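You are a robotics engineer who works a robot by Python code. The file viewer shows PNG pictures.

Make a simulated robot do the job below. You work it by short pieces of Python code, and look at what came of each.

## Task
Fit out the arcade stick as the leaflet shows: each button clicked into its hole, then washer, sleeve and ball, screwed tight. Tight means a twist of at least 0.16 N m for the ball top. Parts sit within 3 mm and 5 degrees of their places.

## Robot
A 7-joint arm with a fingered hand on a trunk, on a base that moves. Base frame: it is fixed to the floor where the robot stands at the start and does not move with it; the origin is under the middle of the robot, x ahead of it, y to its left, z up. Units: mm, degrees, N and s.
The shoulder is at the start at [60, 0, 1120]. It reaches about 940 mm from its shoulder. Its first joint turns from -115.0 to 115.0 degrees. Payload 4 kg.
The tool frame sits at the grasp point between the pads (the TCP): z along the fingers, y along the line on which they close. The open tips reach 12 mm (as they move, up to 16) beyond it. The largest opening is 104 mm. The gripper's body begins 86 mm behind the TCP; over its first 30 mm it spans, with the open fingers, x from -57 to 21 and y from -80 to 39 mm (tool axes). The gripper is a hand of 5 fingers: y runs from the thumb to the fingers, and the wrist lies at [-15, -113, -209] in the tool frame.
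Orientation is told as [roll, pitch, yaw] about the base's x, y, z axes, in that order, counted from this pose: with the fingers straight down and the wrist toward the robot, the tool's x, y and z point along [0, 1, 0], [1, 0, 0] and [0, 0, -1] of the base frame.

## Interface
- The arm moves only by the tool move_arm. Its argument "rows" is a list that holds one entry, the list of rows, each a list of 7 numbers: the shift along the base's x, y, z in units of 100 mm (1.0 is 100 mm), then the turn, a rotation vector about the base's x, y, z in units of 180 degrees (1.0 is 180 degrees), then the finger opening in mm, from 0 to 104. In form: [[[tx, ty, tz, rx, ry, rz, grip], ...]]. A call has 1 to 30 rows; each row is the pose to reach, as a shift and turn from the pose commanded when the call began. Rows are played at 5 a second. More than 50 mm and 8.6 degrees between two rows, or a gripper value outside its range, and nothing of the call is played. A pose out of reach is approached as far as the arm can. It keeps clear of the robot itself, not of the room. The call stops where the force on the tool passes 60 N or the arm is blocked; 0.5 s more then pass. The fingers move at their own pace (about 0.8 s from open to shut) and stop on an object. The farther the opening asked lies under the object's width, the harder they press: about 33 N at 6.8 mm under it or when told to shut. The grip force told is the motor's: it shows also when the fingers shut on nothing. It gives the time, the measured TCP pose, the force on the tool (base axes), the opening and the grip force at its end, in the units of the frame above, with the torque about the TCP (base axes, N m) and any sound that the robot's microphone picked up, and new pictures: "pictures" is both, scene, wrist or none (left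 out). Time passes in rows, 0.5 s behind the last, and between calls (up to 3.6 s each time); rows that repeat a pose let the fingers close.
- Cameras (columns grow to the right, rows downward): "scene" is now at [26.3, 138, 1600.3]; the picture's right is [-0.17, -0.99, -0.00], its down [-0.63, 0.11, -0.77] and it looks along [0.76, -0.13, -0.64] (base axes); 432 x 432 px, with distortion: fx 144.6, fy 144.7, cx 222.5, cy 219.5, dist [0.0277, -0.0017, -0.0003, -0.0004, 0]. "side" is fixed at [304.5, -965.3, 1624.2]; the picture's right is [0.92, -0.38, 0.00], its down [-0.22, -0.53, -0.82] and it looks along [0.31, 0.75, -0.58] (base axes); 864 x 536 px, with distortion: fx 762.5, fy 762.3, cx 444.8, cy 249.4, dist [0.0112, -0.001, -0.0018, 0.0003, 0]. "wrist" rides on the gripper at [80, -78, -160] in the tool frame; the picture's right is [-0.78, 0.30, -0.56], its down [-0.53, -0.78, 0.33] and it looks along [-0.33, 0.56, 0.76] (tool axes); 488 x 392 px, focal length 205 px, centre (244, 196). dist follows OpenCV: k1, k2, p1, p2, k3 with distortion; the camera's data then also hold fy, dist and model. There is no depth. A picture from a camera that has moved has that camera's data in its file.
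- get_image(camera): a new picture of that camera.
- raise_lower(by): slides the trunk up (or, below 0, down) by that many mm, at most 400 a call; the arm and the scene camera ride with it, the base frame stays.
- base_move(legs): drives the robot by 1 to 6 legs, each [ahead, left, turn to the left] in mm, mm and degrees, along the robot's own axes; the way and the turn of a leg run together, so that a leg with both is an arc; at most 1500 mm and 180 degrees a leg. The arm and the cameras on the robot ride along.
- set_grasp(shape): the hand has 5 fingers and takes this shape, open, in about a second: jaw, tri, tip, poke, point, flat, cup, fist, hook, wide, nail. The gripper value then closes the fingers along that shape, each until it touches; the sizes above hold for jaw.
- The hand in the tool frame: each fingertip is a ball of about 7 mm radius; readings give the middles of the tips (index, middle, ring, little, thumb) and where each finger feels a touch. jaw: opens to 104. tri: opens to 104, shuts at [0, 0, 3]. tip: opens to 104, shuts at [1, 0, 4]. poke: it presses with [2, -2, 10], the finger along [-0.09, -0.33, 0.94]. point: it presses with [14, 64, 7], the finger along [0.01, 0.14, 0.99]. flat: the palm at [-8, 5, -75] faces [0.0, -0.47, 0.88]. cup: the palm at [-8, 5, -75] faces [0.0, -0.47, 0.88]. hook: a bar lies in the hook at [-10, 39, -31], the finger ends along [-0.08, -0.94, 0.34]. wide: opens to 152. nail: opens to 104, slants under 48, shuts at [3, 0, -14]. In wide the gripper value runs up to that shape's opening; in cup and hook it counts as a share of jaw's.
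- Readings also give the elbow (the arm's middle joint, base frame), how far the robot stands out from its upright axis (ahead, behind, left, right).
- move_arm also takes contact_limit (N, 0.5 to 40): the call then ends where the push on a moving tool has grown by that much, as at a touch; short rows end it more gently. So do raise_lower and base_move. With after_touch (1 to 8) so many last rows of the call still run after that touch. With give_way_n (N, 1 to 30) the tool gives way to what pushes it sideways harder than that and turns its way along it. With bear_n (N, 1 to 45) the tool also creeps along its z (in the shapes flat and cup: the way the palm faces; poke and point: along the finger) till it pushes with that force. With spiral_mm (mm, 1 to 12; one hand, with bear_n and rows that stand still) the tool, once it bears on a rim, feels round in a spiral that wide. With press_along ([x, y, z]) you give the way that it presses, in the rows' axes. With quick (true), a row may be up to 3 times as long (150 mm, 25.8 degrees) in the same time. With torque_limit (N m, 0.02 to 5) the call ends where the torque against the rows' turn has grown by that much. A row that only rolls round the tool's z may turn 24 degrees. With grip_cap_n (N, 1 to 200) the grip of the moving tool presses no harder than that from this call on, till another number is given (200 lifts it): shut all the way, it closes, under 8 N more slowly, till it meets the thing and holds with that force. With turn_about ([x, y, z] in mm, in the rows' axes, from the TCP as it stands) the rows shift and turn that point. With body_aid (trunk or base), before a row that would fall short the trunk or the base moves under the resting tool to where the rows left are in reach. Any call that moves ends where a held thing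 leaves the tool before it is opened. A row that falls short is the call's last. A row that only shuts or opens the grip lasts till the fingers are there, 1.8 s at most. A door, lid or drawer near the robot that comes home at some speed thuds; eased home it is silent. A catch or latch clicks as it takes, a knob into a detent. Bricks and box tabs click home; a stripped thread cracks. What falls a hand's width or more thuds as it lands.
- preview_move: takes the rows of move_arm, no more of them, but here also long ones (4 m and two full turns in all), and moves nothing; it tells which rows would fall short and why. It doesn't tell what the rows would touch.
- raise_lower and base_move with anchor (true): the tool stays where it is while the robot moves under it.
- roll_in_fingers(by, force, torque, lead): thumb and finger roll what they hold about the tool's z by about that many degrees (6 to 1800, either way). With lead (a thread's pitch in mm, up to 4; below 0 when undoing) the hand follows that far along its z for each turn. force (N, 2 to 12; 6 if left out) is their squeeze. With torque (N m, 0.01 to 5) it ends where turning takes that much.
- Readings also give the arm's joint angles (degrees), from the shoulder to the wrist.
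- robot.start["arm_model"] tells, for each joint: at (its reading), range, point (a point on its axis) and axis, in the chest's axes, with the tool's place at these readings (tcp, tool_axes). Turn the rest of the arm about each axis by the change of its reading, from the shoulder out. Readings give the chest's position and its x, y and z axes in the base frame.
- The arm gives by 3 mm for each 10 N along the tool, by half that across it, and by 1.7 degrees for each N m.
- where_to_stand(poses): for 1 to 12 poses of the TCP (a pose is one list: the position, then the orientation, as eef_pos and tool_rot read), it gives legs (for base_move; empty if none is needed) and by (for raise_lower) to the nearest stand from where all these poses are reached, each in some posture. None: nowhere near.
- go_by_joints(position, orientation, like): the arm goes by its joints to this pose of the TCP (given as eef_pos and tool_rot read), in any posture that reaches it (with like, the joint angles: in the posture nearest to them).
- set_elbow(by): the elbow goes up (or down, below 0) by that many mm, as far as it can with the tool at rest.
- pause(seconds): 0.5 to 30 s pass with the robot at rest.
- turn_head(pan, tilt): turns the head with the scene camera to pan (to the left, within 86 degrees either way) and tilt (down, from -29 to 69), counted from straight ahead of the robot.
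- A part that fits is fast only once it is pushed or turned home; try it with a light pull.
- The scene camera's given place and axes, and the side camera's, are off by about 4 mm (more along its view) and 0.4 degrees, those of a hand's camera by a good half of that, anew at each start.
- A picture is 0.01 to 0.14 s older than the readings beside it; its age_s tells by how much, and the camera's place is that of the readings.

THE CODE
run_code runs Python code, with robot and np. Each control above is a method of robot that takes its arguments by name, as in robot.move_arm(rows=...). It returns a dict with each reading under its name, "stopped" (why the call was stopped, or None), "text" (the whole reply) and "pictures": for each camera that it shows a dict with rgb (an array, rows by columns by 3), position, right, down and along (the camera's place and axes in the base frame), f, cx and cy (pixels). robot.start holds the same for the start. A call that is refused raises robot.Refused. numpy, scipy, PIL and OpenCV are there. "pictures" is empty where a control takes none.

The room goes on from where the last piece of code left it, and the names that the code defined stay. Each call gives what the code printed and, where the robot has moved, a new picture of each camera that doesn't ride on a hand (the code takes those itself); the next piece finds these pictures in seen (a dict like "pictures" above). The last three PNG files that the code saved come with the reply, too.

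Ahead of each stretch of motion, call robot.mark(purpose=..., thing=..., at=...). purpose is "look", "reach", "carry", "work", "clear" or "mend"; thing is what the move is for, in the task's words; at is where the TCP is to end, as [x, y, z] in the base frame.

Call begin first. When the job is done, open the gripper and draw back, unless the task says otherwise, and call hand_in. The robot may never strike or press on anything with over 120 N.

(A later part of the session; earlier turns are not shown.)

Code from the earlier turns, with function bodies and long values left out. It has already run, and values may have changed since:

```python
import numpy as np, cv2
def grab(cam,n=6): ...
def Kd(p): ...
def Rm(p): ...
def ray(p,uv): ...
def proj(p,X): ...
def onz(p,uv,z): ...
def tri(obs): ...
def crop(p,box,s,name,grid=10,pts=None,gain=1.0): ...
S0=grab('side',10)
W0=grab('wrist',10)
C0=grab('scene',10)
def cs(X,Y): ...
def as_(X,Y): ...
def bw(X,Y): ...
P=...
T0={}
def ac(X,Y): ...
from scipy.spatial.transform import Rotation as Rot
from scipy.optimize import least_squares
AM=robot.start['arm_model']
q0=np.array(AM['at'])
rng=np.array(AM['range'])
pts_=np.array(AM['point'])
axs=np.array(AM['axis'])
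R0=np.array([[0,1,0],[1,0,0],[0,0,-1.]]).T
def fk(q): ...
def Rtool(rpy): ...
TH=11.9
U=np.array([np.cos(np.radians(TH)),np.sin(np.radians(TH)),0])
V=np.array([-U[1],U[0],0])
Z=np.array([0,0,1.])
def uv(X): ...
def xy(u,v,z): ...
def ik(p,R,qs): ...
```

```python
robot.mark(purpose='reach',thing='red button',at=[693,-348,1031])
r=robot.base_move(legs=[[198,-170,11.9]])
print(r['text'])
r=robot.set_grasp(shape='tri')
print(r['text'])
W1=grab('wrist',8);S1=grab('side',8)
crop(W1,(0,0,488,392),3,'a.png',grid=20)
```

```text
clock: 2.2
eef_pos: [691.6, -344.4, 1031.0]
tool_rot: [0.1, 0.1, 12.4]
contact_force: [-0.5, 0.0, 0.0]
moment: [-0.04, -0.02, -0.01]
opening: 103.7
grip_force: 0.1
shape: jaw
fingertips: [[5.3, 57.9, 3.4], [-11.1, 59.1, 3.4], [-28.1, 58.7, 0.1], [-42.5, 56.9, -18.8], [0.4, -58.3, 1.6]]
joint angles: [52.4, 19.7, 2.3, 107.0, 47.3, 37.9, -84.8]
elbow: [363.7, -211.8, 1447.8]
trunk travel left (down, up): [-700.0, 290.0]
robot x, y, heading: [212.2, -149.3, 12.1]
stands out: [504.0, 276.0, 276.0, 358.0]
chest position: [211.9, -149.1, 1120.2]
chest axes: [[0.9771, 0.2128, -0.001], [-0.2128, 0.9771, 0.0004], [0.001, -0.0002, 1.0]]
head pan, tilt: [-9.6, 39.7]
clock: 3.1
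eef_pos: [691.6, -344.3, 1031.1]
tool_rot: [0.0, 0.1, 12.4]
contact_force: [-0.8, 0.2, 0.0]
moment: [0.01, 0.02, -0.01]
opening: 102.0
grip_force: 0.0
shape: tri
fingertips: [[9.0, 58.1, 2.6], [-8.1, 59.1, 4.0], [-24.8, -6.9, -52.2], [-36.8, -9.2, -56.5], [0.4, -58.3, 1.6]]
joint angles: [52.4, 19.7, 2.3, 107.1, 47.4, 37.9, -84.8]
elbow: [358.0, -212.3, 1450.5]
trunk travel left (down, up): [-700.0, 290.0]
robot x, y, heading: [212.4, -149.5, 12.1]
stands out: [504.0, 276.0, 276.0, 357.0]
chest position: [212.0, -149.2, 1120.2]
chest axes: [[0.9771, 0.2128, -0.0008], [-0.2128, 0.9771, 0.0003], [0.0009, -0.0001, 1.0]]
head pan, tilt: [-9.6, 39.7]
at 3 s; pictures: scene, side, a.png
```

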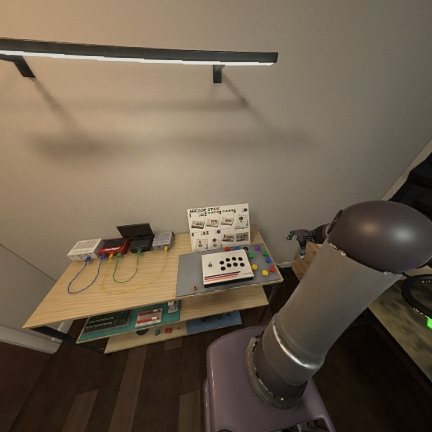

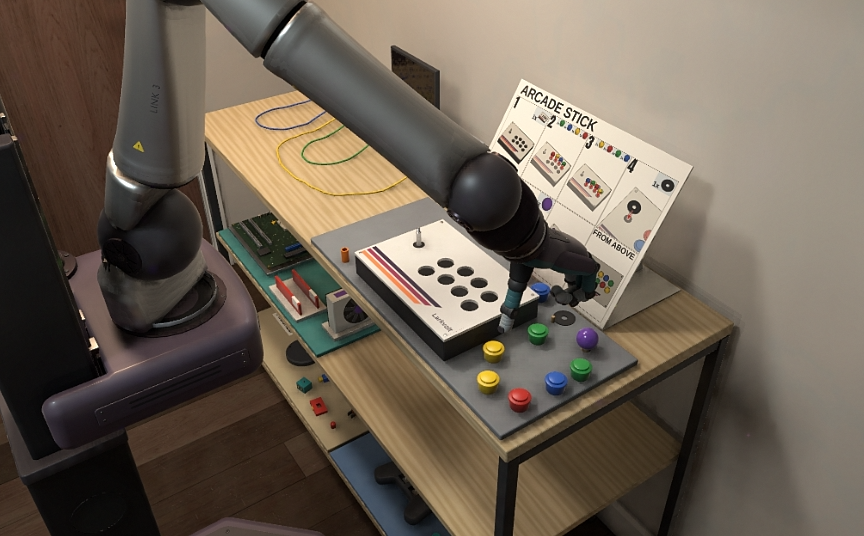

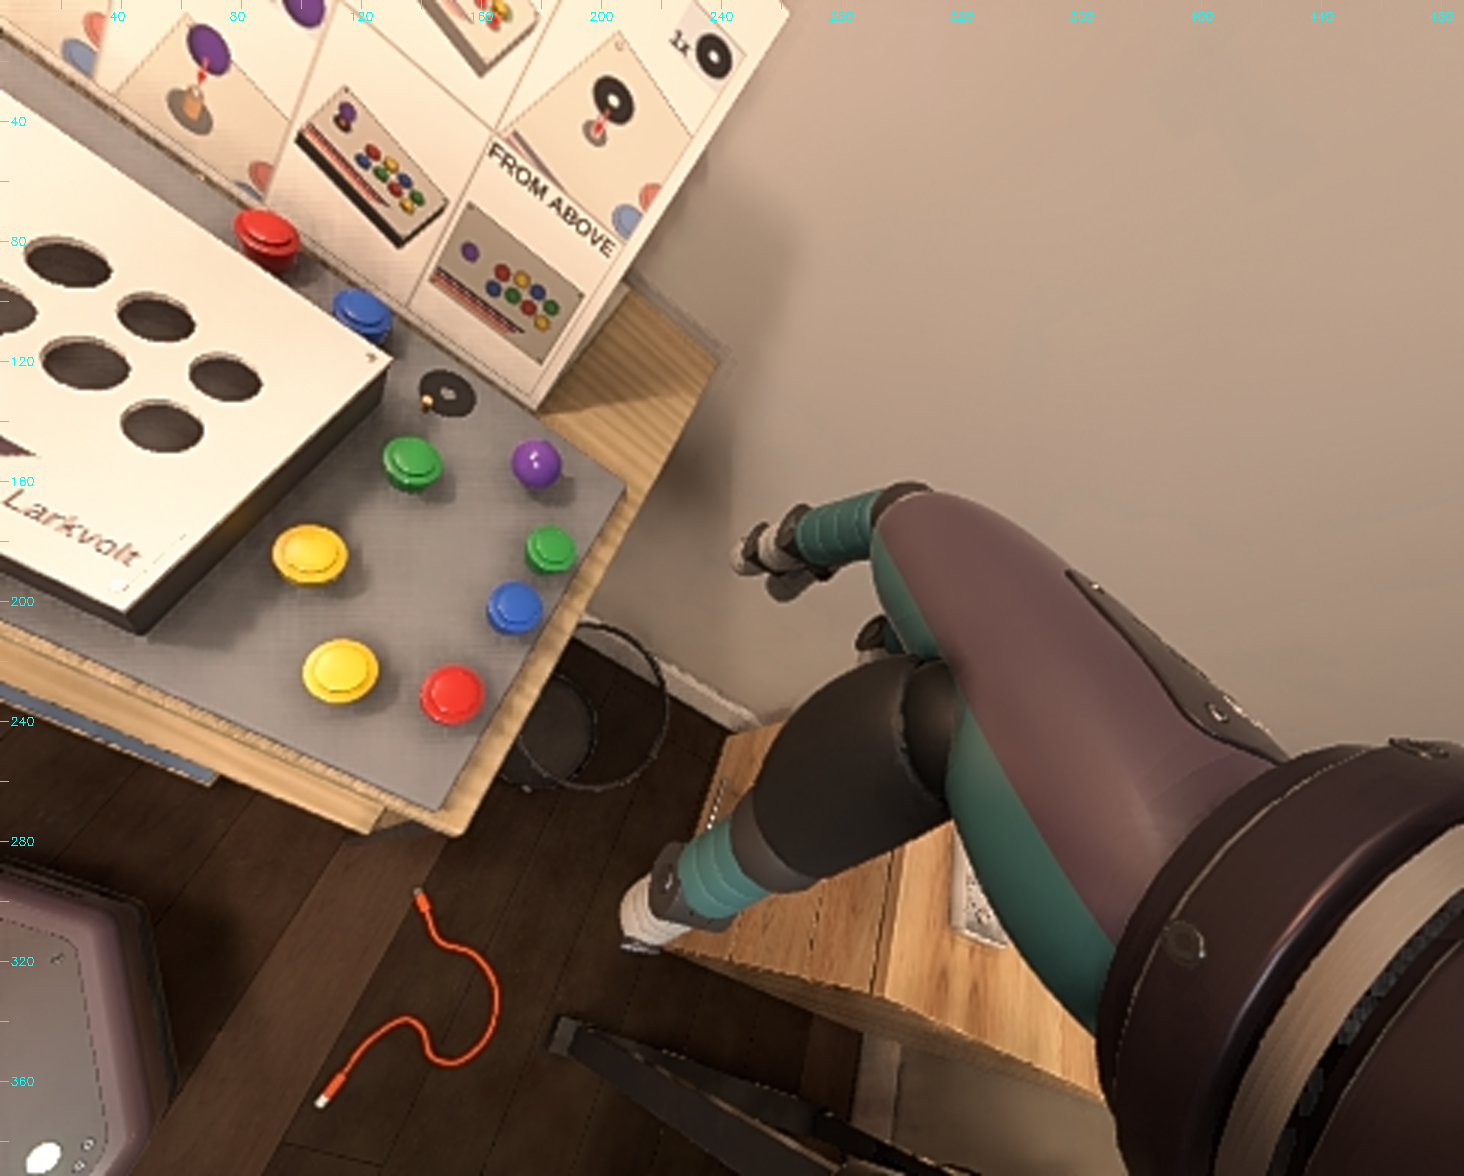

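```python
ST={'r':r}
def pose(r=None):
    r=r or ST['r']; return np.array(r['eef_pos'],float),Rtool(r['tool_rot'])
def brief(r):
    print({k:r.get(k) for k in ['clock','stopped','eef_pos','tool_rot','contact_force','moment','opening','grip_force']})
    known=('clock','eef_pos','tool_rot','contact_force','moment','opening','grip_force','shape','joint angles','elbow','trunk travel','robot x','stands out','chest','head pan')
    for l in r['text'].split('\n'):
        if not l.startswith(known): print('  ',l)
CMD={'p':pose()[0],'R':pose()[1],'g':102.}
def sync():
    CMD['p'],CMD['R']=pose()
def mkrows(seq):
    rows=[]
    for p,R,g in seq:
        rows.append(list((np.array(p)-CMD['p'])/100)+list(Rot.from_matrix(R@CMD['R'].T).as_rotvec()/np.pi)+[float(g)])
    return [[list(map(float,x)) for x in rows]]
def play(seq,show=True,**kw):
    r=robot.move_arm(rows=mkrows(seq),**kw); ST['r']=r
    CMD['p'],CMD['R'],CMD['g']=np.array(seq[-1][0],float),seq[-1][1],seq[-1][2]
    if r['stopped'] or 'bear_n' in kw: sync()
    if show: brief(r)
    return r
def path(ctrl,R=None,g=None,step=35,rstep=7.5,rspan=(0,1),gspan=(0,1),smooth=True,nmin=2):
    """rows through the control points (corners rounded), eased at both ends"""
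    P=np.array([CMD['p']]+[np.array(c,float) for c in ctrl])
    if smooth and len(P)>2:
        for _ in range(4):
            Q=[P[0]]
            for i in range(1,len(P)-1):
                a,b,c=P[i-1],P[i],P[i+1]
                la,lc=np.linalg.norm(a-b),np.linalg.norm(c-b)
                Q+= [b+(a-b)*min(.25,12/la), b+(c-b)*min(.25,12/lc)]
            P=np.array(Q+[P[-1]])
    s=np.r_[0,np.cumsum(np.linalg.norm(np.diff(P,axis=0),axis=1))]+np.arange(len(P))*1e-9
    R=CMD['R'] if R is None else R; g=CMD['g'] if g is None else g
    rv=Rot.from_matrix(R@CMD['R'].T).as_rotvec()
    for n in range(nmin,31):
        t=np.arange(1,n+1)/n; e=0.45*t+0.55*(3*t*t-2*t**3)
        pp=np.array([np.interp(e*s[-1],s,P[:,k]) for k in range(3)]).T
        er=np.clip((t-rspan[0])/(rspan[1]-rspan[0]),0,1); eg=np.clip((t-gspan[0])/(gspan[1]-gspan[0]),0,1)
        if np.max(np.diff(np.r_[0,e]))*s[-1]<=step and np.max(np.diff(np.r_[0,er]))*np.degrees(np.linalg.norm(rv))<=rstep: break
    return [(pp[i],Rot.from_rotvec(rv*er[i]).as_matrix()@CMD['R'],CMD['g']+(g-CMD['g'])*eg[i]) for i in range(n)]
def RY(psi): return Rtool([0,0,TH+psi])
def wrist(n=6):
    w=grab('wrist',n); w['tp'],w['tR']=pose(); w['r']=ST['r']; return w
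W1['tp'],W1['tR']=pose(); W0['tp'],W0['tR']=pose(robot.start)
tgt=np.array([705.8,-283.5,848.])
robot.mark(purpose='reach',thing='red button',at=[705.8,-283.5,803])
play(path([tgt+[0,0,60],tgt],R=RY(0),g=46))
W2=wrist();S2=grab('side',6)
crop(W2,(0,60,330,340),4,'a.png',grid=10,pts=proj(W2,list(T0.values())))
crop(S2,(440,220,660,430),5,'b.png')
```

```text
{'clock': 6.2, 'stopped': None, 'eef_pos': [707.8, -282.9, 846.6], 'tool_rot': [0.1, 0.0, 11.9], 'contact_force': [0.2, -0.7, 0.7], 'moment': [0.0, 0.0, 0.01], 'opening': 45.4, 'grip_force': 0.1}
   fingertips: [[8.2, 30.4, 4.3], [-8.8, 29.6, 3.7], [-24.7, -6.5, -54.0], [-36.8, -8.5, -61.8], [0.5, -31.3, 3.4]]
   joints allow a turn about the tool's z of: [0.0, 0.0]
at 6 s; pictures: scene, side, a.png, b.png
```

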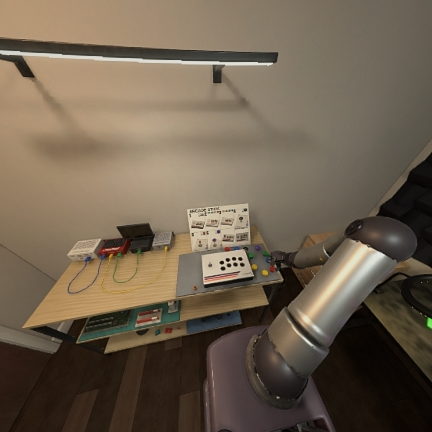

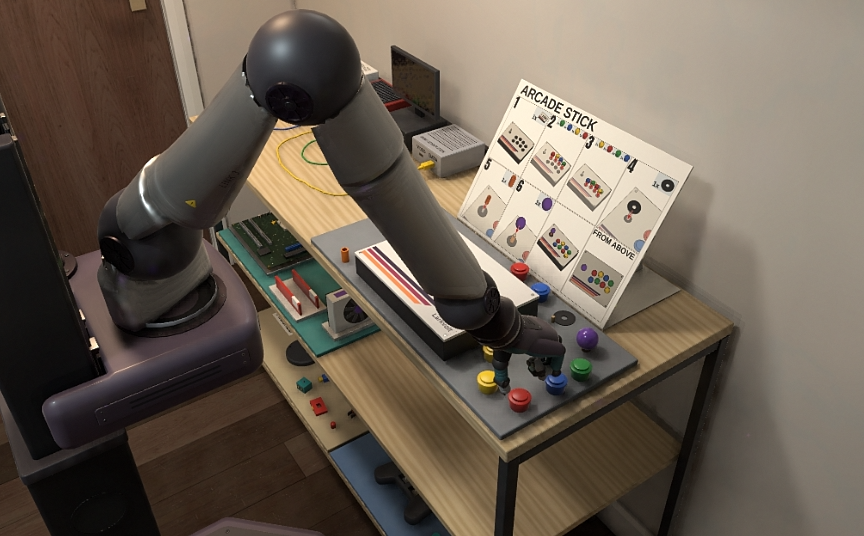

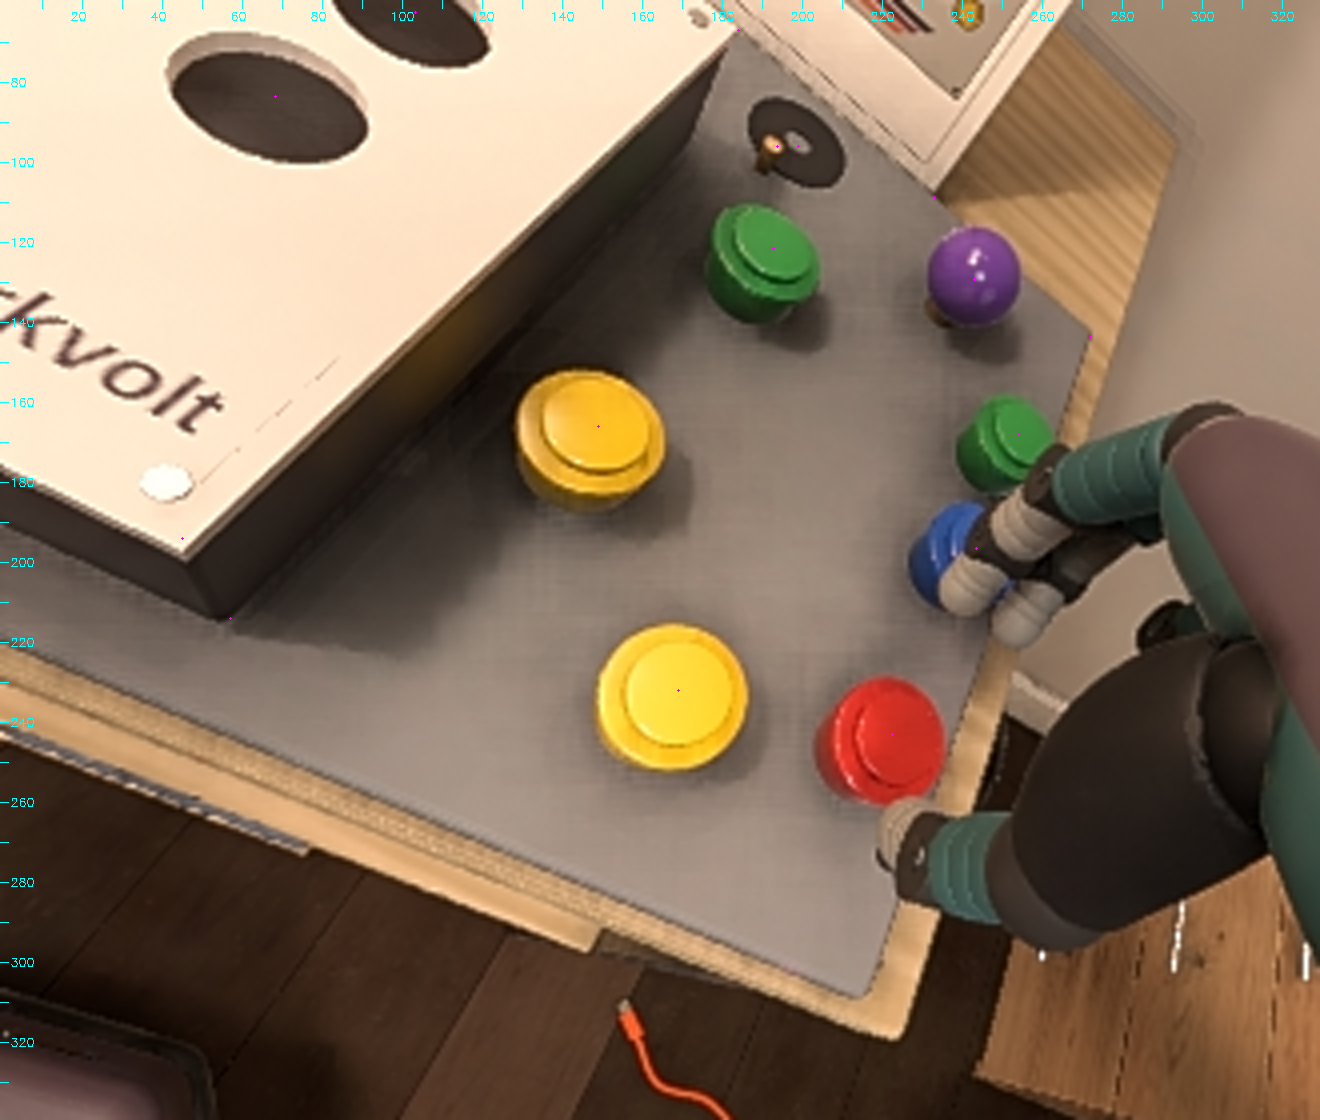

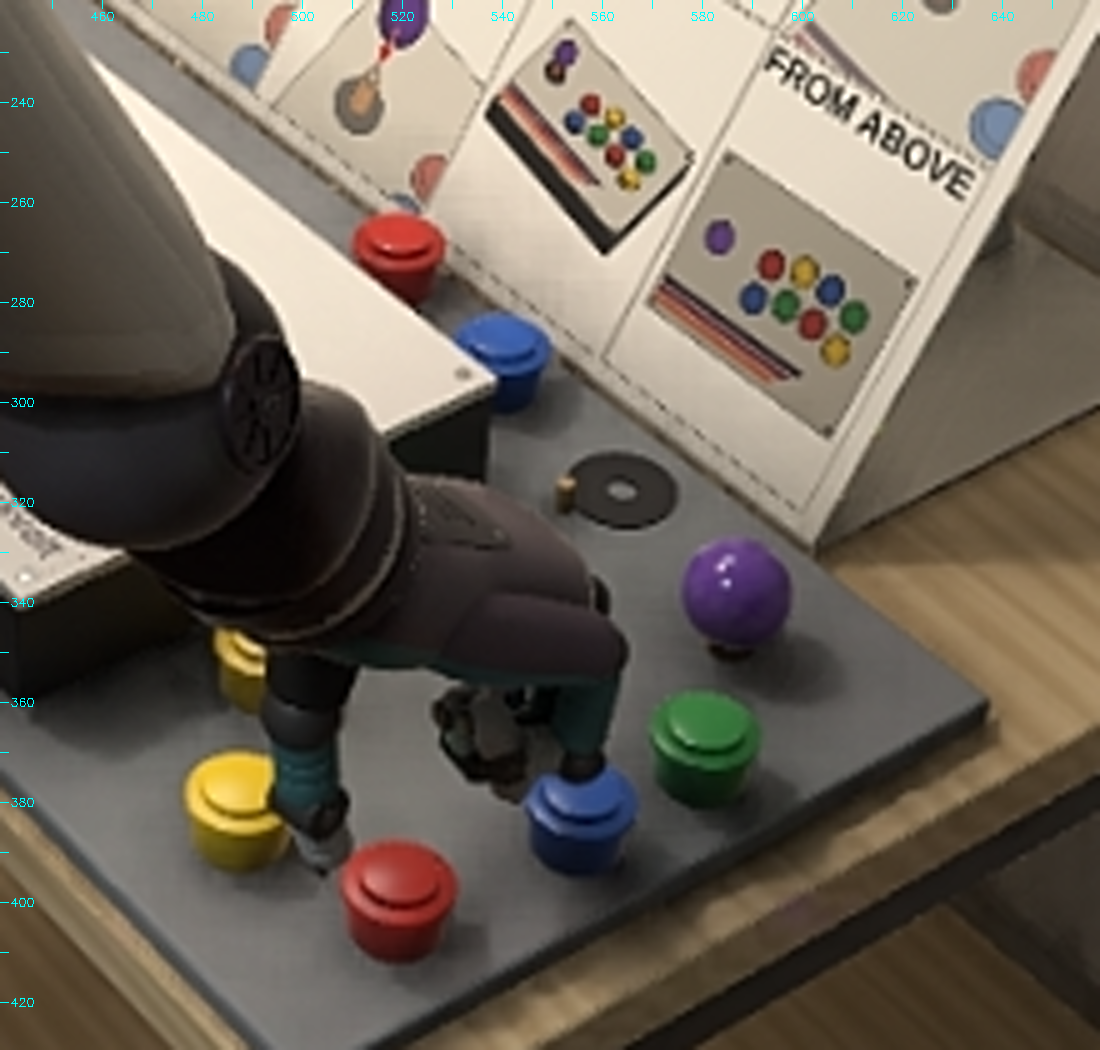

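```python
from scipy.ndimage import map_coordinates, gaussian_filter
sync()
# parameters
PAR={'zmat':787.,'ztop':838.4,'rh':15.,'tpl':3.,'rf':17.,'rb':14.5,'rp':12.,'hb':17.,'hf':20.,'hp':24.,'rball':15.,'zball':810.6,'rw':19.,'rwi':5.,'zw':788.3}
for k in T0:
    if k[0]=='h' or k in('shaft','Y1','Y2','R1','R2','B1','B2','G1','G2','ball','washer'):
        PAR[k+'x'],PAR[k+'y']=T0[k][:2]
PRI={}
for i in range(6):
    PAR['w%d'%i]=0.;PRI['w%d'%i]=(0,2.0 if i<3 else .22)
    PAR['s%d'%i]=0.;PRI['s%d'%i]=(0,4.0 if i<3 else .4)
VIEWS={'S0':S0,'W0':W0,'W1':W1,'W2':W2}
def addview(n,w,sp=.3,sr=.05):
    VIEWS[n]=w
    for i in range(6): PAR[n+'_%d'%i]=0.;PRI[n+'_%d'%i]=(0,sp if i<3 else sr)
addview('W0',W0,1.5,.12);addview('W1',W1);addview('W2',W2)
def cam(p,par=None,n=None):
    par=par or PAR
    R=Rm(p);o=np.array(p['position'],float)
    pre='w' if p['f']<300 else 's'
    d=np.array([par[pre+'%d'%i] for i in range(6)])
    o=o+R.T@d[:3];R=Rot.from_rotvec(np.radians(d[3:])).as_matrix()@R
    if n and n+'_0' in par:
        d=np.array([par[n+'_%d'%i] for i in range(6)])
        o=o+d[:3];R=Rot.from_rotvec(np.radians(d[3:])).as_matrix()@R
    q=dict(p);q.update(position=o,right=R[0],down=R[1],along=R[2]);return q
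def fproj(c,X):
    Xc=(X-c['position'])@np.array([c['right'],c['down'],c['along']]).T
    x=Xc[:,:2]/Xc[:,2:]
    if 'dist' in c:
        k1,k2,p1,p2,k3=c['dist'];r2=(x**2).sum(1);a,b=x.T
        x=np.c_[a*(1+k1*r2+k2*r2*r2)+2*p1*a*b+p2*(r2+2*a*a),b*(1+k1*r2+k2*r2*r2)+p1*(r2+2*b*b)+2*p2*a*b]
    return x*[c['f'],c.get('fy',c['f'])]+[c['cx'],c['cy']]
ANG=np.radians(np.arange(0,360,7.5))
def circ(x,y,z,r,a=ANG): return np.c_[x+r*np.cos(a),y+r*np.sin(a),np.full(len(a),z)]
def circles(k,par,c):
    x,y=par[k+'x'],par[k+'y']
    if k[0]=='h': return [circ(x,y,par['ztop'],par['rh']),circ(x,y,par['ztop']-par['tpl'],par['rh'])]
    if k=='washer': return [circ(x,y,par['zw'],par['rw']),circ(x,y,par['zw'],par['rwi'])]
    if k=='ball':
        C=np.array([x,y,par['zball']]);d=C-c['position'];L=np.linalg.norm(d);d/=L;r=par['rball']
        e1=np.cross(d,[1,0,0.]);e1/=np.linalg.norm(e1);e2=np.cross(d,e1)
        return [C-d*r*r/L+r*np.sqrt(1-r*r/L/L)*(np.outer(np.cos(ANG),e1)+np.outer(np.sin(ANG),e2))]
    z=par.get(k+'z',par['zmat'])
    return [circ(x,y,z+h,r) for h,r in [(0,par['rb']),(par['hb'],par['rb']),(par['hb'],par['rf']),(par['hf'],par['rf']),(par['hf'],par['rp']),(par['hp'],par['rp'])]]
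def inside(poly,P,m=0.05):
    h=cv2.convexHull(poly.astype(np.float32))
    return np.array([cv2.pointPolygonTest(h,(float(a),float(b)),True)>m for a,b in P])
def measure(k,c,par,rng_=2.0):
    cs_=[fproj(c,X) for X in circles(k,par,c)]
    img=c['rgb'].astype(float); out=[]
    for j,Pj in enumerate(cs_):
        if k[0]=='h': ok=np.ones(len(Pj),bool) if j==0 else inside(cs_[0],Pj,1.5)
        elif k in('washer','ball'): ok=np.ones(len(Pj),bool)
        else:
            ok=np.ones(len(Pj),bool)
            for a in (0,2,4): ok&=~inside(np.r_[cs_[a],cs_[a+1]],Pj)
            if j in(1,4): continue
        if k[0]=='h' and j==0:
            d=np.array([cv2.pointPolygonTest(cv2.convexHull(cs_[1].astype(np.float32)),(float(a),float(b)),True) for a,b in Pj])
            ok=(d>0)|(d<-2.5)
        if k[0]=='h' and j==1 and not ok.any(): ok=inside(cs_[0],Pj,.6)
        t=np.roll(Pj,-1,0)-np.roll(Pj,1,0);N=np.c_[t[:,1],-t[:,0]];N/=np.linalg.norm(N,axis=1)[:,None]
        N*=np.sign(((Pj-Pj.mean(0))*N).sum(1))[:,None]
        s=np.arange(-rng_-.5,rng_+.51,.1)
        for i in np.where(ok)[0]:
            Q=Pj[i]+np.outer(s,N[i])
            if Q.min()<1 or Q[:,0].max()>img.shape[1]-2 or Q[:,1].max()>img.shape[0]-2: continue
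            pr=np.array([map_coordinates(img[:,:,ch],[Q[:,1],Q[:,0]],order=1) for ch in range(3)]).T
            if k[0]=='h': f=pr.mean(1)
            elif k=='washer': f=pr.mean(1)*(1 if j==0 else -1)
            else:
                dv={'R':[1,-.5,-.5],'G':[-.6,1,-.4],'B':[-.8,-.2,1],'Y':[.5,.5,-1],'b':[.3,-1,.7]}[k[0]]
                f=-(pr@dv)
            g=gaussian_filter(f[10:]-f[:-10],3);m=g.argmax()
            if m<2 or m>len(g)-3 or g[m]<8: continue
            out.append((j,i,Pj[i]+s[m+5]*N[i],N[i]))
    return out
def solve(obs,free,iters=(3,2,1.5),verbose=True):
    for rg in iters:
        M={}
        for n,ks in obs.items():
            c=cam(VIEWS[n],PAR,n)
            for k in ks:
                m=measure(k,c,PAR,rg)
                if m: M[n,k]=(np.array([a[0] for a in m]),np.array([a[1] for a in m]),np.array([a[2] for a in m]),np.array([a[3] for a in m]))
        def res(x,split=False):
            par=dict(PAR);par.update(zip(free,x));cams={n:cam(VIEWS[n],par,n) for n in obs};o={}
            for (n,k),(J,I,Pm,N) in M.items():
                X=np.array(circles(k,par,cams[n]))[J,I]
                e=((fproj(cams[n],X)-Pm)*N).sum(1)
                o[n,k]=e
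            if split: return o
            e=np.concatenate(list(o.values()))/.3
            e=np.sign(e)*np.sqrt(np.log1p(e*e))*.5
            return np.r_[e,[(par[k]-PRI[k][0])/PRI[k][1] for k in free if k in PRI]]
        s=least_squares(res,[PAR[k] for k in free],max_nfev=15)
        PAR.update(zip(free,s.x))
    if verbose:
        o=res(s.x,True)
        for n in obs: print(n,{k:(len(e),round(float(np.median(abs(e))),2)) for (m,k),e in o.items() if m==n})
    return M
def overlay(n,ks,box,s,name):
    c=cam(VIEWS[n],PAR,n)
    crop(c,box,s,name,pts=np.concatenate([fproj(c,X) for k in ks for X in circles(k,PAR,c)]))
HOLES=['hB1','hB2','hB3','hB4','hF1','hF2','hF3','hF4']
OBS={'S0':HOLES+['Y1','Y2','R1','B1','G1','G2','ball','washer'],'W0':HOLES+['Y1','Y2','R1','B1','G1','G2','ball'],'W1':['hB2','hB3','hB4','hF3','hF4','Y1','Y2','R1','B1','G1','G2','ball','washer'],'W2':['hF4','Y1','Y2','R1','G1','ball','washer']}
free=[k for k in PAR if not k.startswith(('shaft','R2','B2'))]
for k,sg in [('hb',3),('hf',3),('hp',3),('rp',2),('tpl',2)]: PRI[k]=(PAR[k],sg)
M=solve(OBS,free)
print({k:round(PAR[k],2) for k in free})
overlay('W2',OBS['W2'],(30,60,280,280),5,'a.png');overlay('S0',OBS['S0'],(410,250,620,420),6,'b.png')
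```

```text
S0 {'hB1': (33, 0.09), 'hB2': (28, 0.1), 'hB3': (25, 0.1), 'hB4': (31, 0.11), 'hF1': (28, 0.1), 'hF2': (33, 0.18), 'hF3': (32, 0.13), 'hF4': (31, 0.08), 'Y1': (70, 0.11), 'Y2': (68, 0.14), 'R1': (68, 0.1), 'B1': (60, 0.12), 'G1': (57, 0.14), 'G2': (54, 0.1), 'ball': (45, 0.1), 'washer': (91, 0.11)}
W0 {'hB1': (35, 0.1), 'hB2': (34, 0.11), 'hB3': (34, 0.12), 'hB4': (32, 0.12), 'hF1': (35, 0.1), 'hF2': (35, 0.19), 'hF3': (34, 0.19), 'hF4': (31, 0.1), 'Y1': (68, 0.13), 'Y2': (66, 0.12), 'R1': (71, 0.22), 'B1': (70, 0.13), 'G1': (71, 0.26), 'G2': (73, 0.22), 'ball': (48, 0.12)}
W1 {'hB2': (45, 0.11), 'hB3': (34, 0.14), 'hB4': (31, 0.11), 'hF3': (39, 0.11), 'hF4': (32, 0.08), 'Y1': (55, 0.2), 'Y2': (57, 0.18), 'R1': (60, 0.09), 'B1': (61, 0.1), 'G1': (54, 0.13), 'G2': (54, 0.1), 'ball': (48, 0.1), 'washer': (93, 0.19)}
W2 {'hF4': (62, 0.19), 'Y1': (52, 0.14), 'Y2': (58, 0.18), 'R1': (53, 0.12), 'G1': (43, 0.12), 'ball': (41, 0.1), 'washer': (94, 0.12)}
{'zmat': np.float64(793.01), 'ztop': np.float64(840.62), 'rh': np.float64(14.67), 'tpl': np.float64(5.04), 'rf': np.float64(16.68), 'rb': np.float64(13.07), 'rp': np.float64(14.18), 'hb': np.float64(17.15), 'hf': np.float64(18.44), 'hp': np.float64(20.95), 'rball': np.float64(16.35), 'zball': np.float64(814.05), 'rw': np.float64(19.2), 'rwi': np.float64(4.38), 'zw': np.float64(791.48), 'hB1x': np.float64(714.32), 'hB1y': np.float64(21.42), 'hB2x': np.float64(736.32), 'hB2y': np.float64(-13.68), 'hB3x': np.float64(744.64), 'hB3y': np.float64(-51.61), 'hB4x': np.float64(745.01), 'hB4y': np.float64(-91.18), 'hF1x': np.float64(675.23), 'hF1y': np.float64(13.22), 'hF2x': np.float64(697.11), 'hF2y': np.float64(-21.92), 'hF3x': np.float64(705.5), 'hF3y': np.float64(-60.0), 'hF4x': np.float64(705.89), 'hF4y': np.float64(-99.83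), 'Y1x': np.float64(712.95), 'Y1y': np.float64(-177.54), 'Y2x': np.float64(676.69), 'Y2y': np.float64(-234.79), 'R1x': np.float64(703.65), 'R1y': np.float64(-284.86), 'B1x': np.float64(769.27), 'B1y': np.float64(-275.03), 'G2x': np.float64(818.12), 'G2y': np.float64(-264.2), 'G1x': np.float64(796.41), 'G1y': np.float64(-167.17), 'ballx': np.float64(857.7), 'bally': np.float64(-215.27), 'washerx': np.float64(864.02), 'washery': np.float64(-136.6), 'w0': np.float64(0.75), 's0': np.float64(0.29), 'w1': np.float64(0.82), 's1': np.float64(-0.45), 'w2': np.float64(-0.41), 's2': np.float64(3.86), 'w3': np.float64(0.06), 's3': np.float64(0.01), 'w4': np.float64(-0.02), 's4': np.float64(0.05), 'w5': np.float64(-0.0), 's5': np.float64(0.16), 'W0_0': np.float64(-0.65), 'W0_1': np.float64(0.11), 'W0_2': np.float64(0.17), 'W0_3': np.float64(-0.07), 'W0_4': np.float64(-0.02), 'W0_5': np.float64(-0.03), 'W1_0': np.float64(-0.05), 'W1_1': np.float64(-0.19), 'W1_2': np.float64(0.01), 'W1_3': np.float64(0.01), 'W1_4': np.float64(-0.01), 'W1_5': np.float64(0.02), 'W2_0': np.float64(0.07), 'W2_1': np.float64(0.17), 'W2_2': np.float64(-0.0), 'W2_3': np.float64(0.01), 'W2_4': np.float64(0.01), 'W2_5': np.float64(-0.02)}
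at 6 s; pictures: a.png, b.png
```

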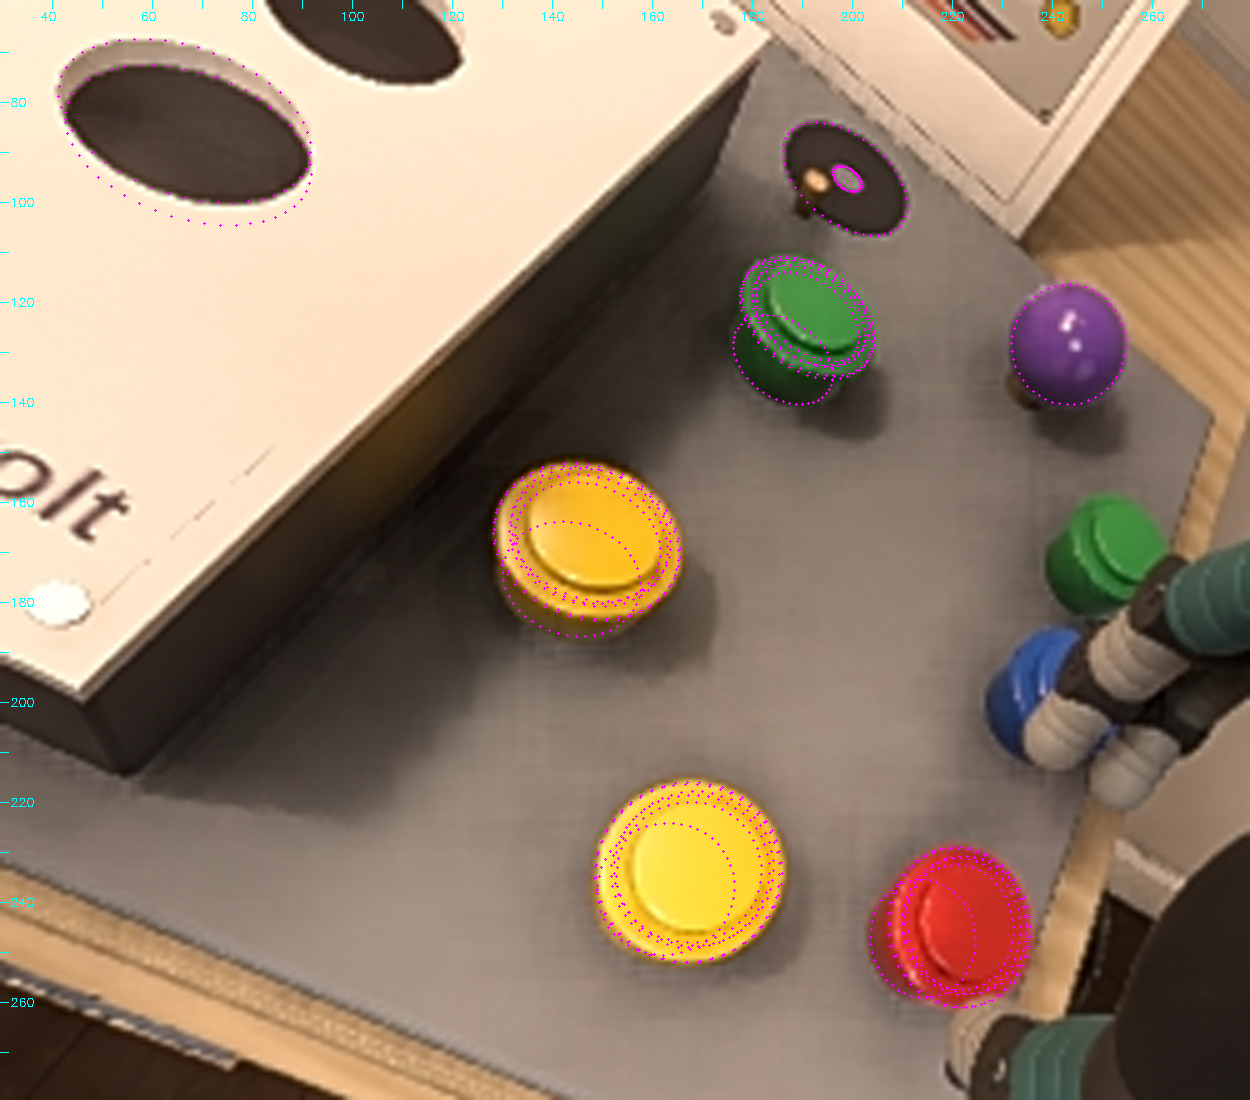

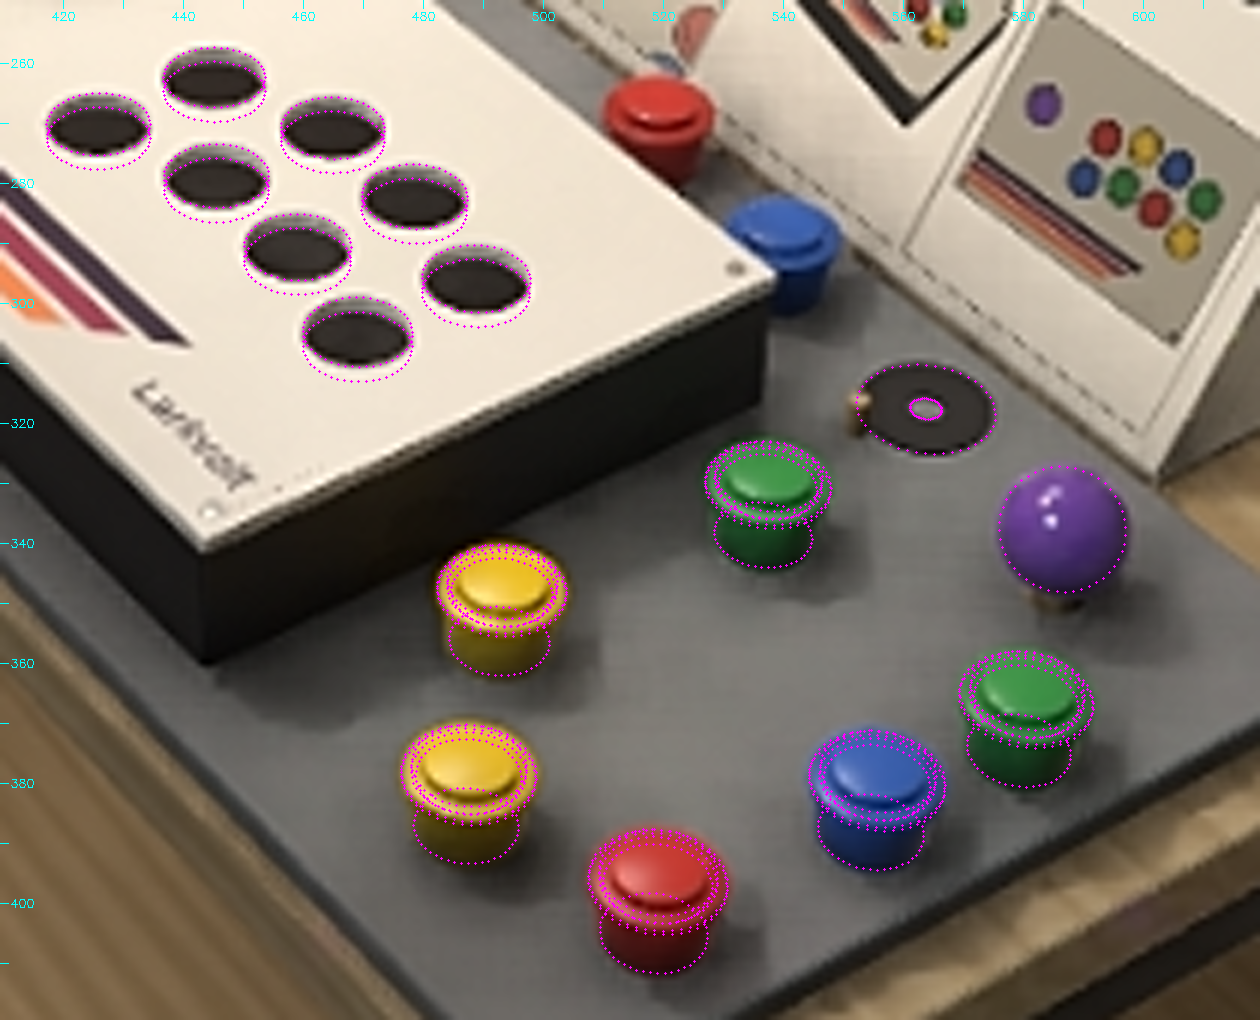

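```python
def XY(k,z): return np.array([PAR[k+'x'],PAR[k+'y'],z])
ZG=813.8
robot.mark(purpose='reach',thing='red button',at=list(XY('R1',ZG)))
seq=path([XY('R1',828),XY('R1',ZG)],R=RY(0),g=44,step=12)
play(seq)
Wa=wrist(4)
crop(Wa,(180,170,320,300),8,'a.png')
crop(grab('side',4),(470,330,600,430),8,'b.png')
```

```text
{'clock': 7.4, 'stopped': None, 'eef_pos': [702.8, -284.2, 814.8], 'tool_rot': [0.1, 0.0, 12.0], 'contact_force': [-0.3, -0.3, 0.9], 'moment': [0.0, -0.02, 0.02], 'opening': 43.7, 'grip_force': 0.0}
   fingertips: [[8.1, 29.1, 3.8], [-8.9, 29.5, 3.5], [-24.7, -6.5, -54.0], [-36.8, -8.5, -61.8], [0.4, -29.4, 2.7]]
   joints allow a turn about the tool's z of: [360.0, 0.0]
at 7 s; pictures: scene, side, a.png, b.png
```

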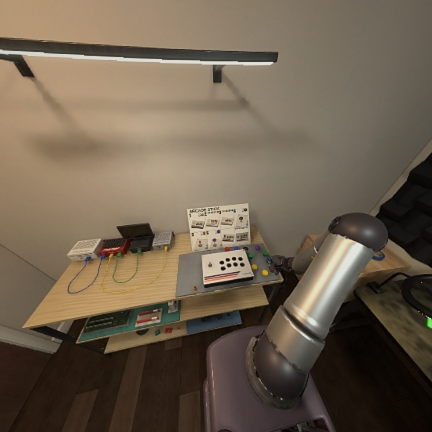

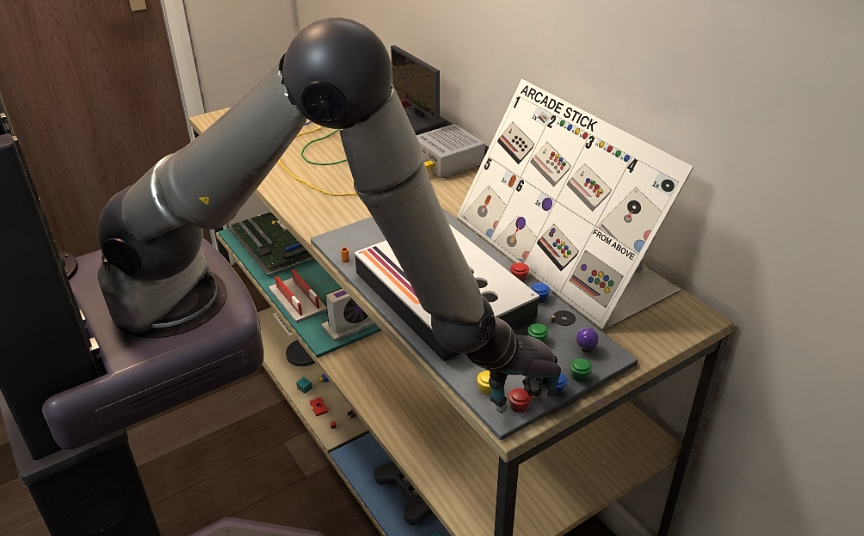

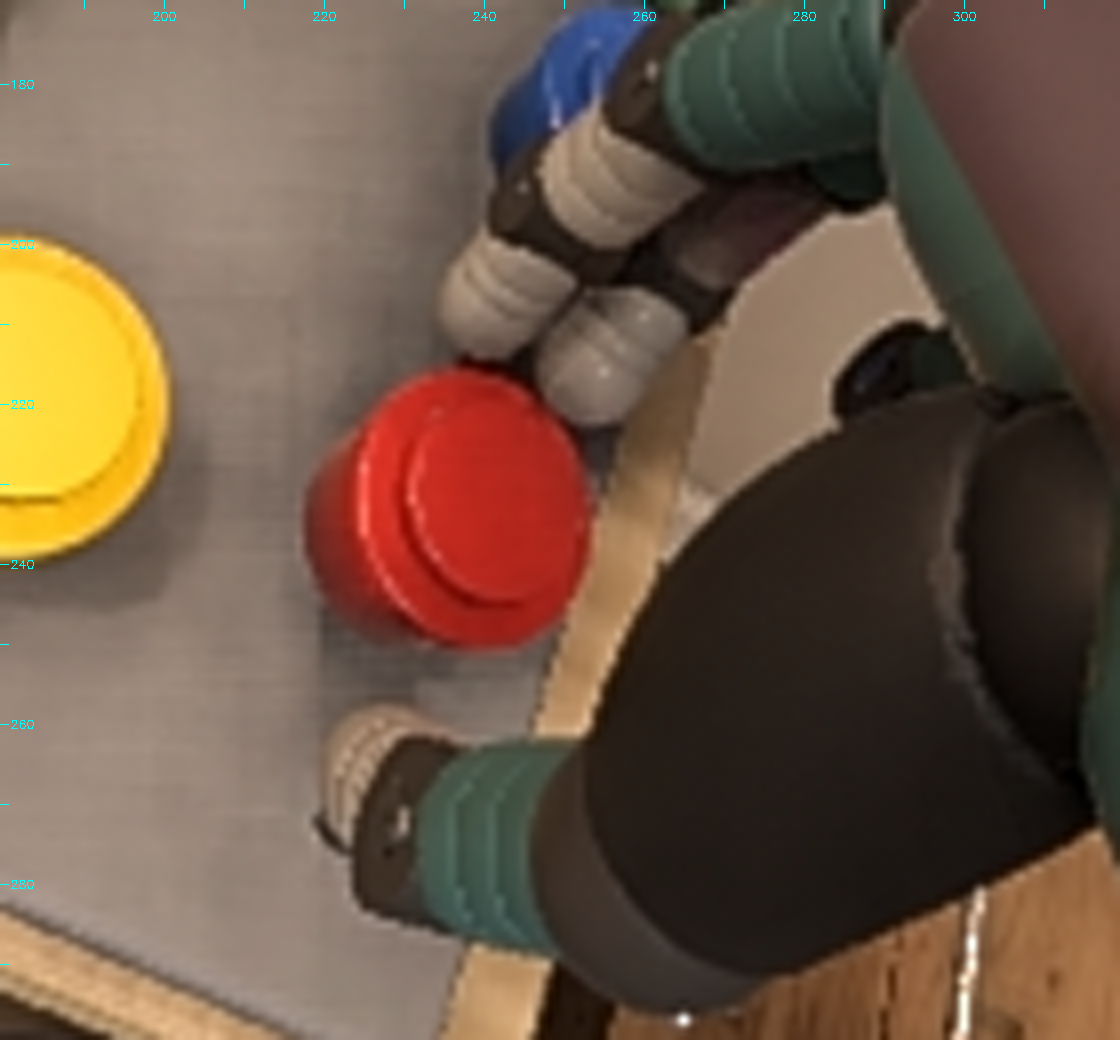

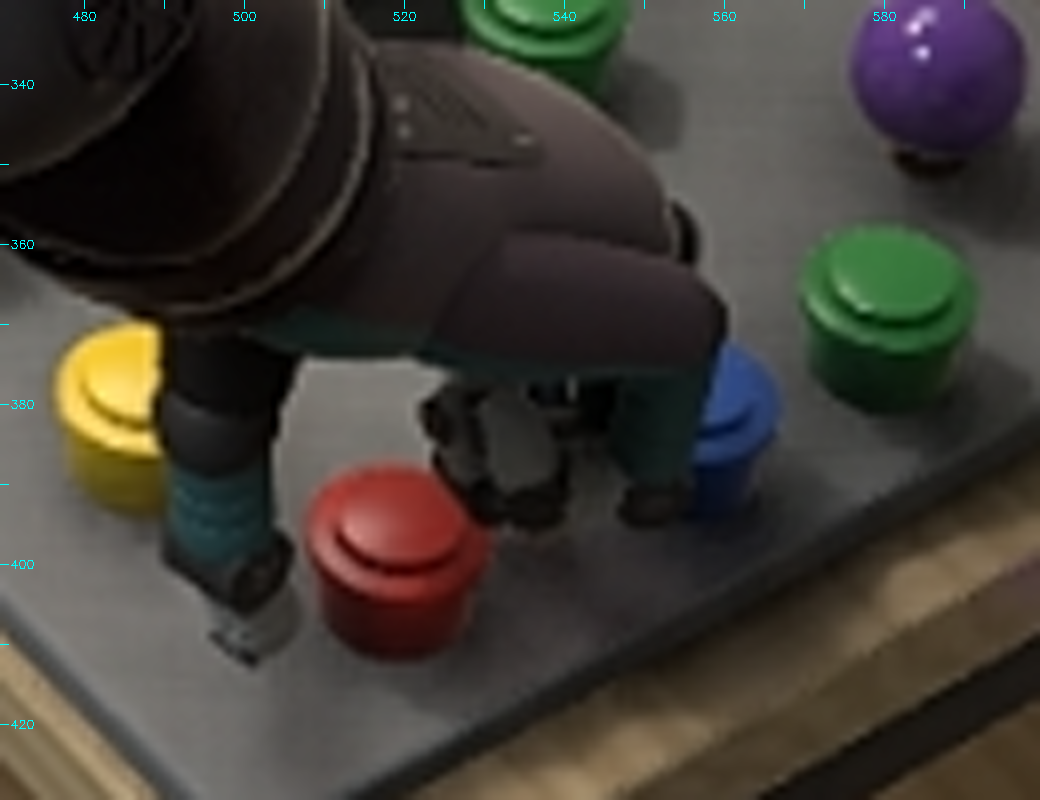

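```python
sync()
addview('Wa',Wa)
OBS['Wa']=['R1','Y2','Y1','G1','ball']
PAR['rp']=12.2;PAR['hp']=24.5;PAR['hf']=20;PAR['hb']=17.5
PRI['rp']=(12.2,.05);PRI['hp']=(24,1);PRI['hf']=(20,1);PRI['hb']=(17.5,1)
free=[k for k in PAR if not k.startswith(('shaft','R2','B2'))]
M=solve(OBS,free,iters=(2,1.5))
print({k:round(float(PAR[k]),2) for k in free if not k.startswith('W')})
c=cam(Wa,PAR,'Wa')
def ballpts(c,C,r):
    d=C-c['position'];d=d/np.linalg.norm(d);e1=np.cross(d,[1,0,0.]);e1/=np.linalg.norm(e1);e2=np.cross(d,e1)
    return C+r*(np.outer(np.cos(ANG),e1)+np.outer(np.sin(ANG),e2))
tips=[Wa['tp']+Wa['tR']@np.array(t) for t in ST['r']['fingertips']]
print(np.round(tips,1))
pts=np.concatenate([fproj(c,X) for k in ['R1','Y2'] for X in circles(k,PAR,c)]+[fproj(c,ballpts(c,tips[i],7)) for i in (0,1,4)])
crop(Wa,(150,190,280,290),10,'a.png',pts=pts)
overlay('S0',['R1','B1','G2'],(500,350,600,420),12,'b.png')
```

```text
S0 {'hB1': (33, 0.1), 'hB2': (28, 0.1), 'hB3': (25, 0.1), 'hB4': (31, 0.1), 'hF1': (28, 0.11), 'hF2': (33, 0.18), 'hF3': (31, 0.12), 'hF4': (31, 0.1), 'Y1': (69, 0.11), 'Y2': (64, 0.11), 'R1': (63, 0.09), 'B1': (58, 0.1), 'G1': (54, 0.12), 'G2': (56, 0.12), 'ball': (45, 0.1), 'washer': (90, 0.15)}
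W0 {'hB1': (35, 0.1), 'hB2': (34, 0.1), 'hB3': (34, 0.11), 'hB4': (32, 0.11), 'hF1': (35, 0.11), 'hF2': (35, 0.1), 'hF3': (34, 0.18), 'hF4': (31, 0.18), 'Y1': (62, 0.21), 'Y2': (60, 0.19), 'R1': (63, 0.29), 'B1': (69, 0.12), 'G1': (70, 0.27), 'G2': (71, 0.21), 'ball': (48, 0.1)}
W1 {'hB2': (45, 0.11), 'hB3': (34, 0.15), 'hB4': (31, 0.11), 'hF3': (40, 0.12), 'hF4': (32, 0.09), 'Y1': (55, 0.21), 'Y2': (56, 0.18), 'R1': (60, 0.09), 'B1': (62, 0.09), 'G1': (54, 0.13), 'G2': (52, 0.11), 'ball': (48, 0.09), 'washer': (93, 0.19)}
W2 {'hF4': (62, 0.21), 'Y1': (54, 0.13), 'Y2': (57, 0.12), 'R1': (57, 0.11), 'G1': (43, 0.09), 'ball': (41, 0.1), 'washer': (94, 0.11)}
Wa {'R1': (59, 0.18), 'Y2': (58, 0.12), 'Y1': (55, 0.15), 'G1': (42, 0.13), 'ball': (38, 0.1)}
{'zmat': 792.38, 'ztop': 840.01, 'rh': 14.68, 'tpl': 5.05, 'rf': 16.68, 'rb': 13.24, 'rp': 12.2, 'hb': 17.29, 'hf': 18.62, 'hp': 22.66, 'rball': 16.4, 'zball': 813.6, 'rw': 19.22, 'rwi': 4.4, 'zw': 790.94, 'hB1x': 715.06, 'hB1y': 21.51, 'hB2x': 737.16, 'hB2y': -13.64, 'hB3x': 745.5, 'hB3y': -51.55, 'hB4x': 745.87, 'hB4y': -91.15, 'hF1x': 675.93, 'hF1y': 13.3, 'hF2x': 697.86, 'hF2y': -21.87, 'hF3x': 706.32, 'hF3y': -60.0, 'hF4x': 706.67, 'hF4y': -99.84, 'Y1x': 713.74, 'Y1y': -177.73, 'Y2x': 677.5, 'Y2y': -234.97, 'R1x': 704.58, 'R1y': -285.05, 'B1x': 770.3, 'B1y': -275.21, 'G2x': 819.23, 'G2y': -264.39, 'G1x': 797.43, 'G1y': -167.25, 'ballx': 858.79, 'bally': -215.42, 'washerx': 865.18, 'washery': -136.64, 'w0': 0.53, 's0': 0.08, 'w1': 0.81, 's1': -1.2, 'w2': -0.1, 's2': 2.51, 'w3': 0.02, 's3': 0.05, 'w4': -0.1, 's4': 0.02, 'w5': -0.01, 's5': 0.2}
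[[ 729.6 -270.2  811. ]
 [ 733.5 -286.8  811.3]
 [ 701.6 -309.8  868.8]
 [ 702.2 -322.1  876.5]
 [ 674.  -289.9  812.1]]
at 7 s; pictures: a.png, b.png
```

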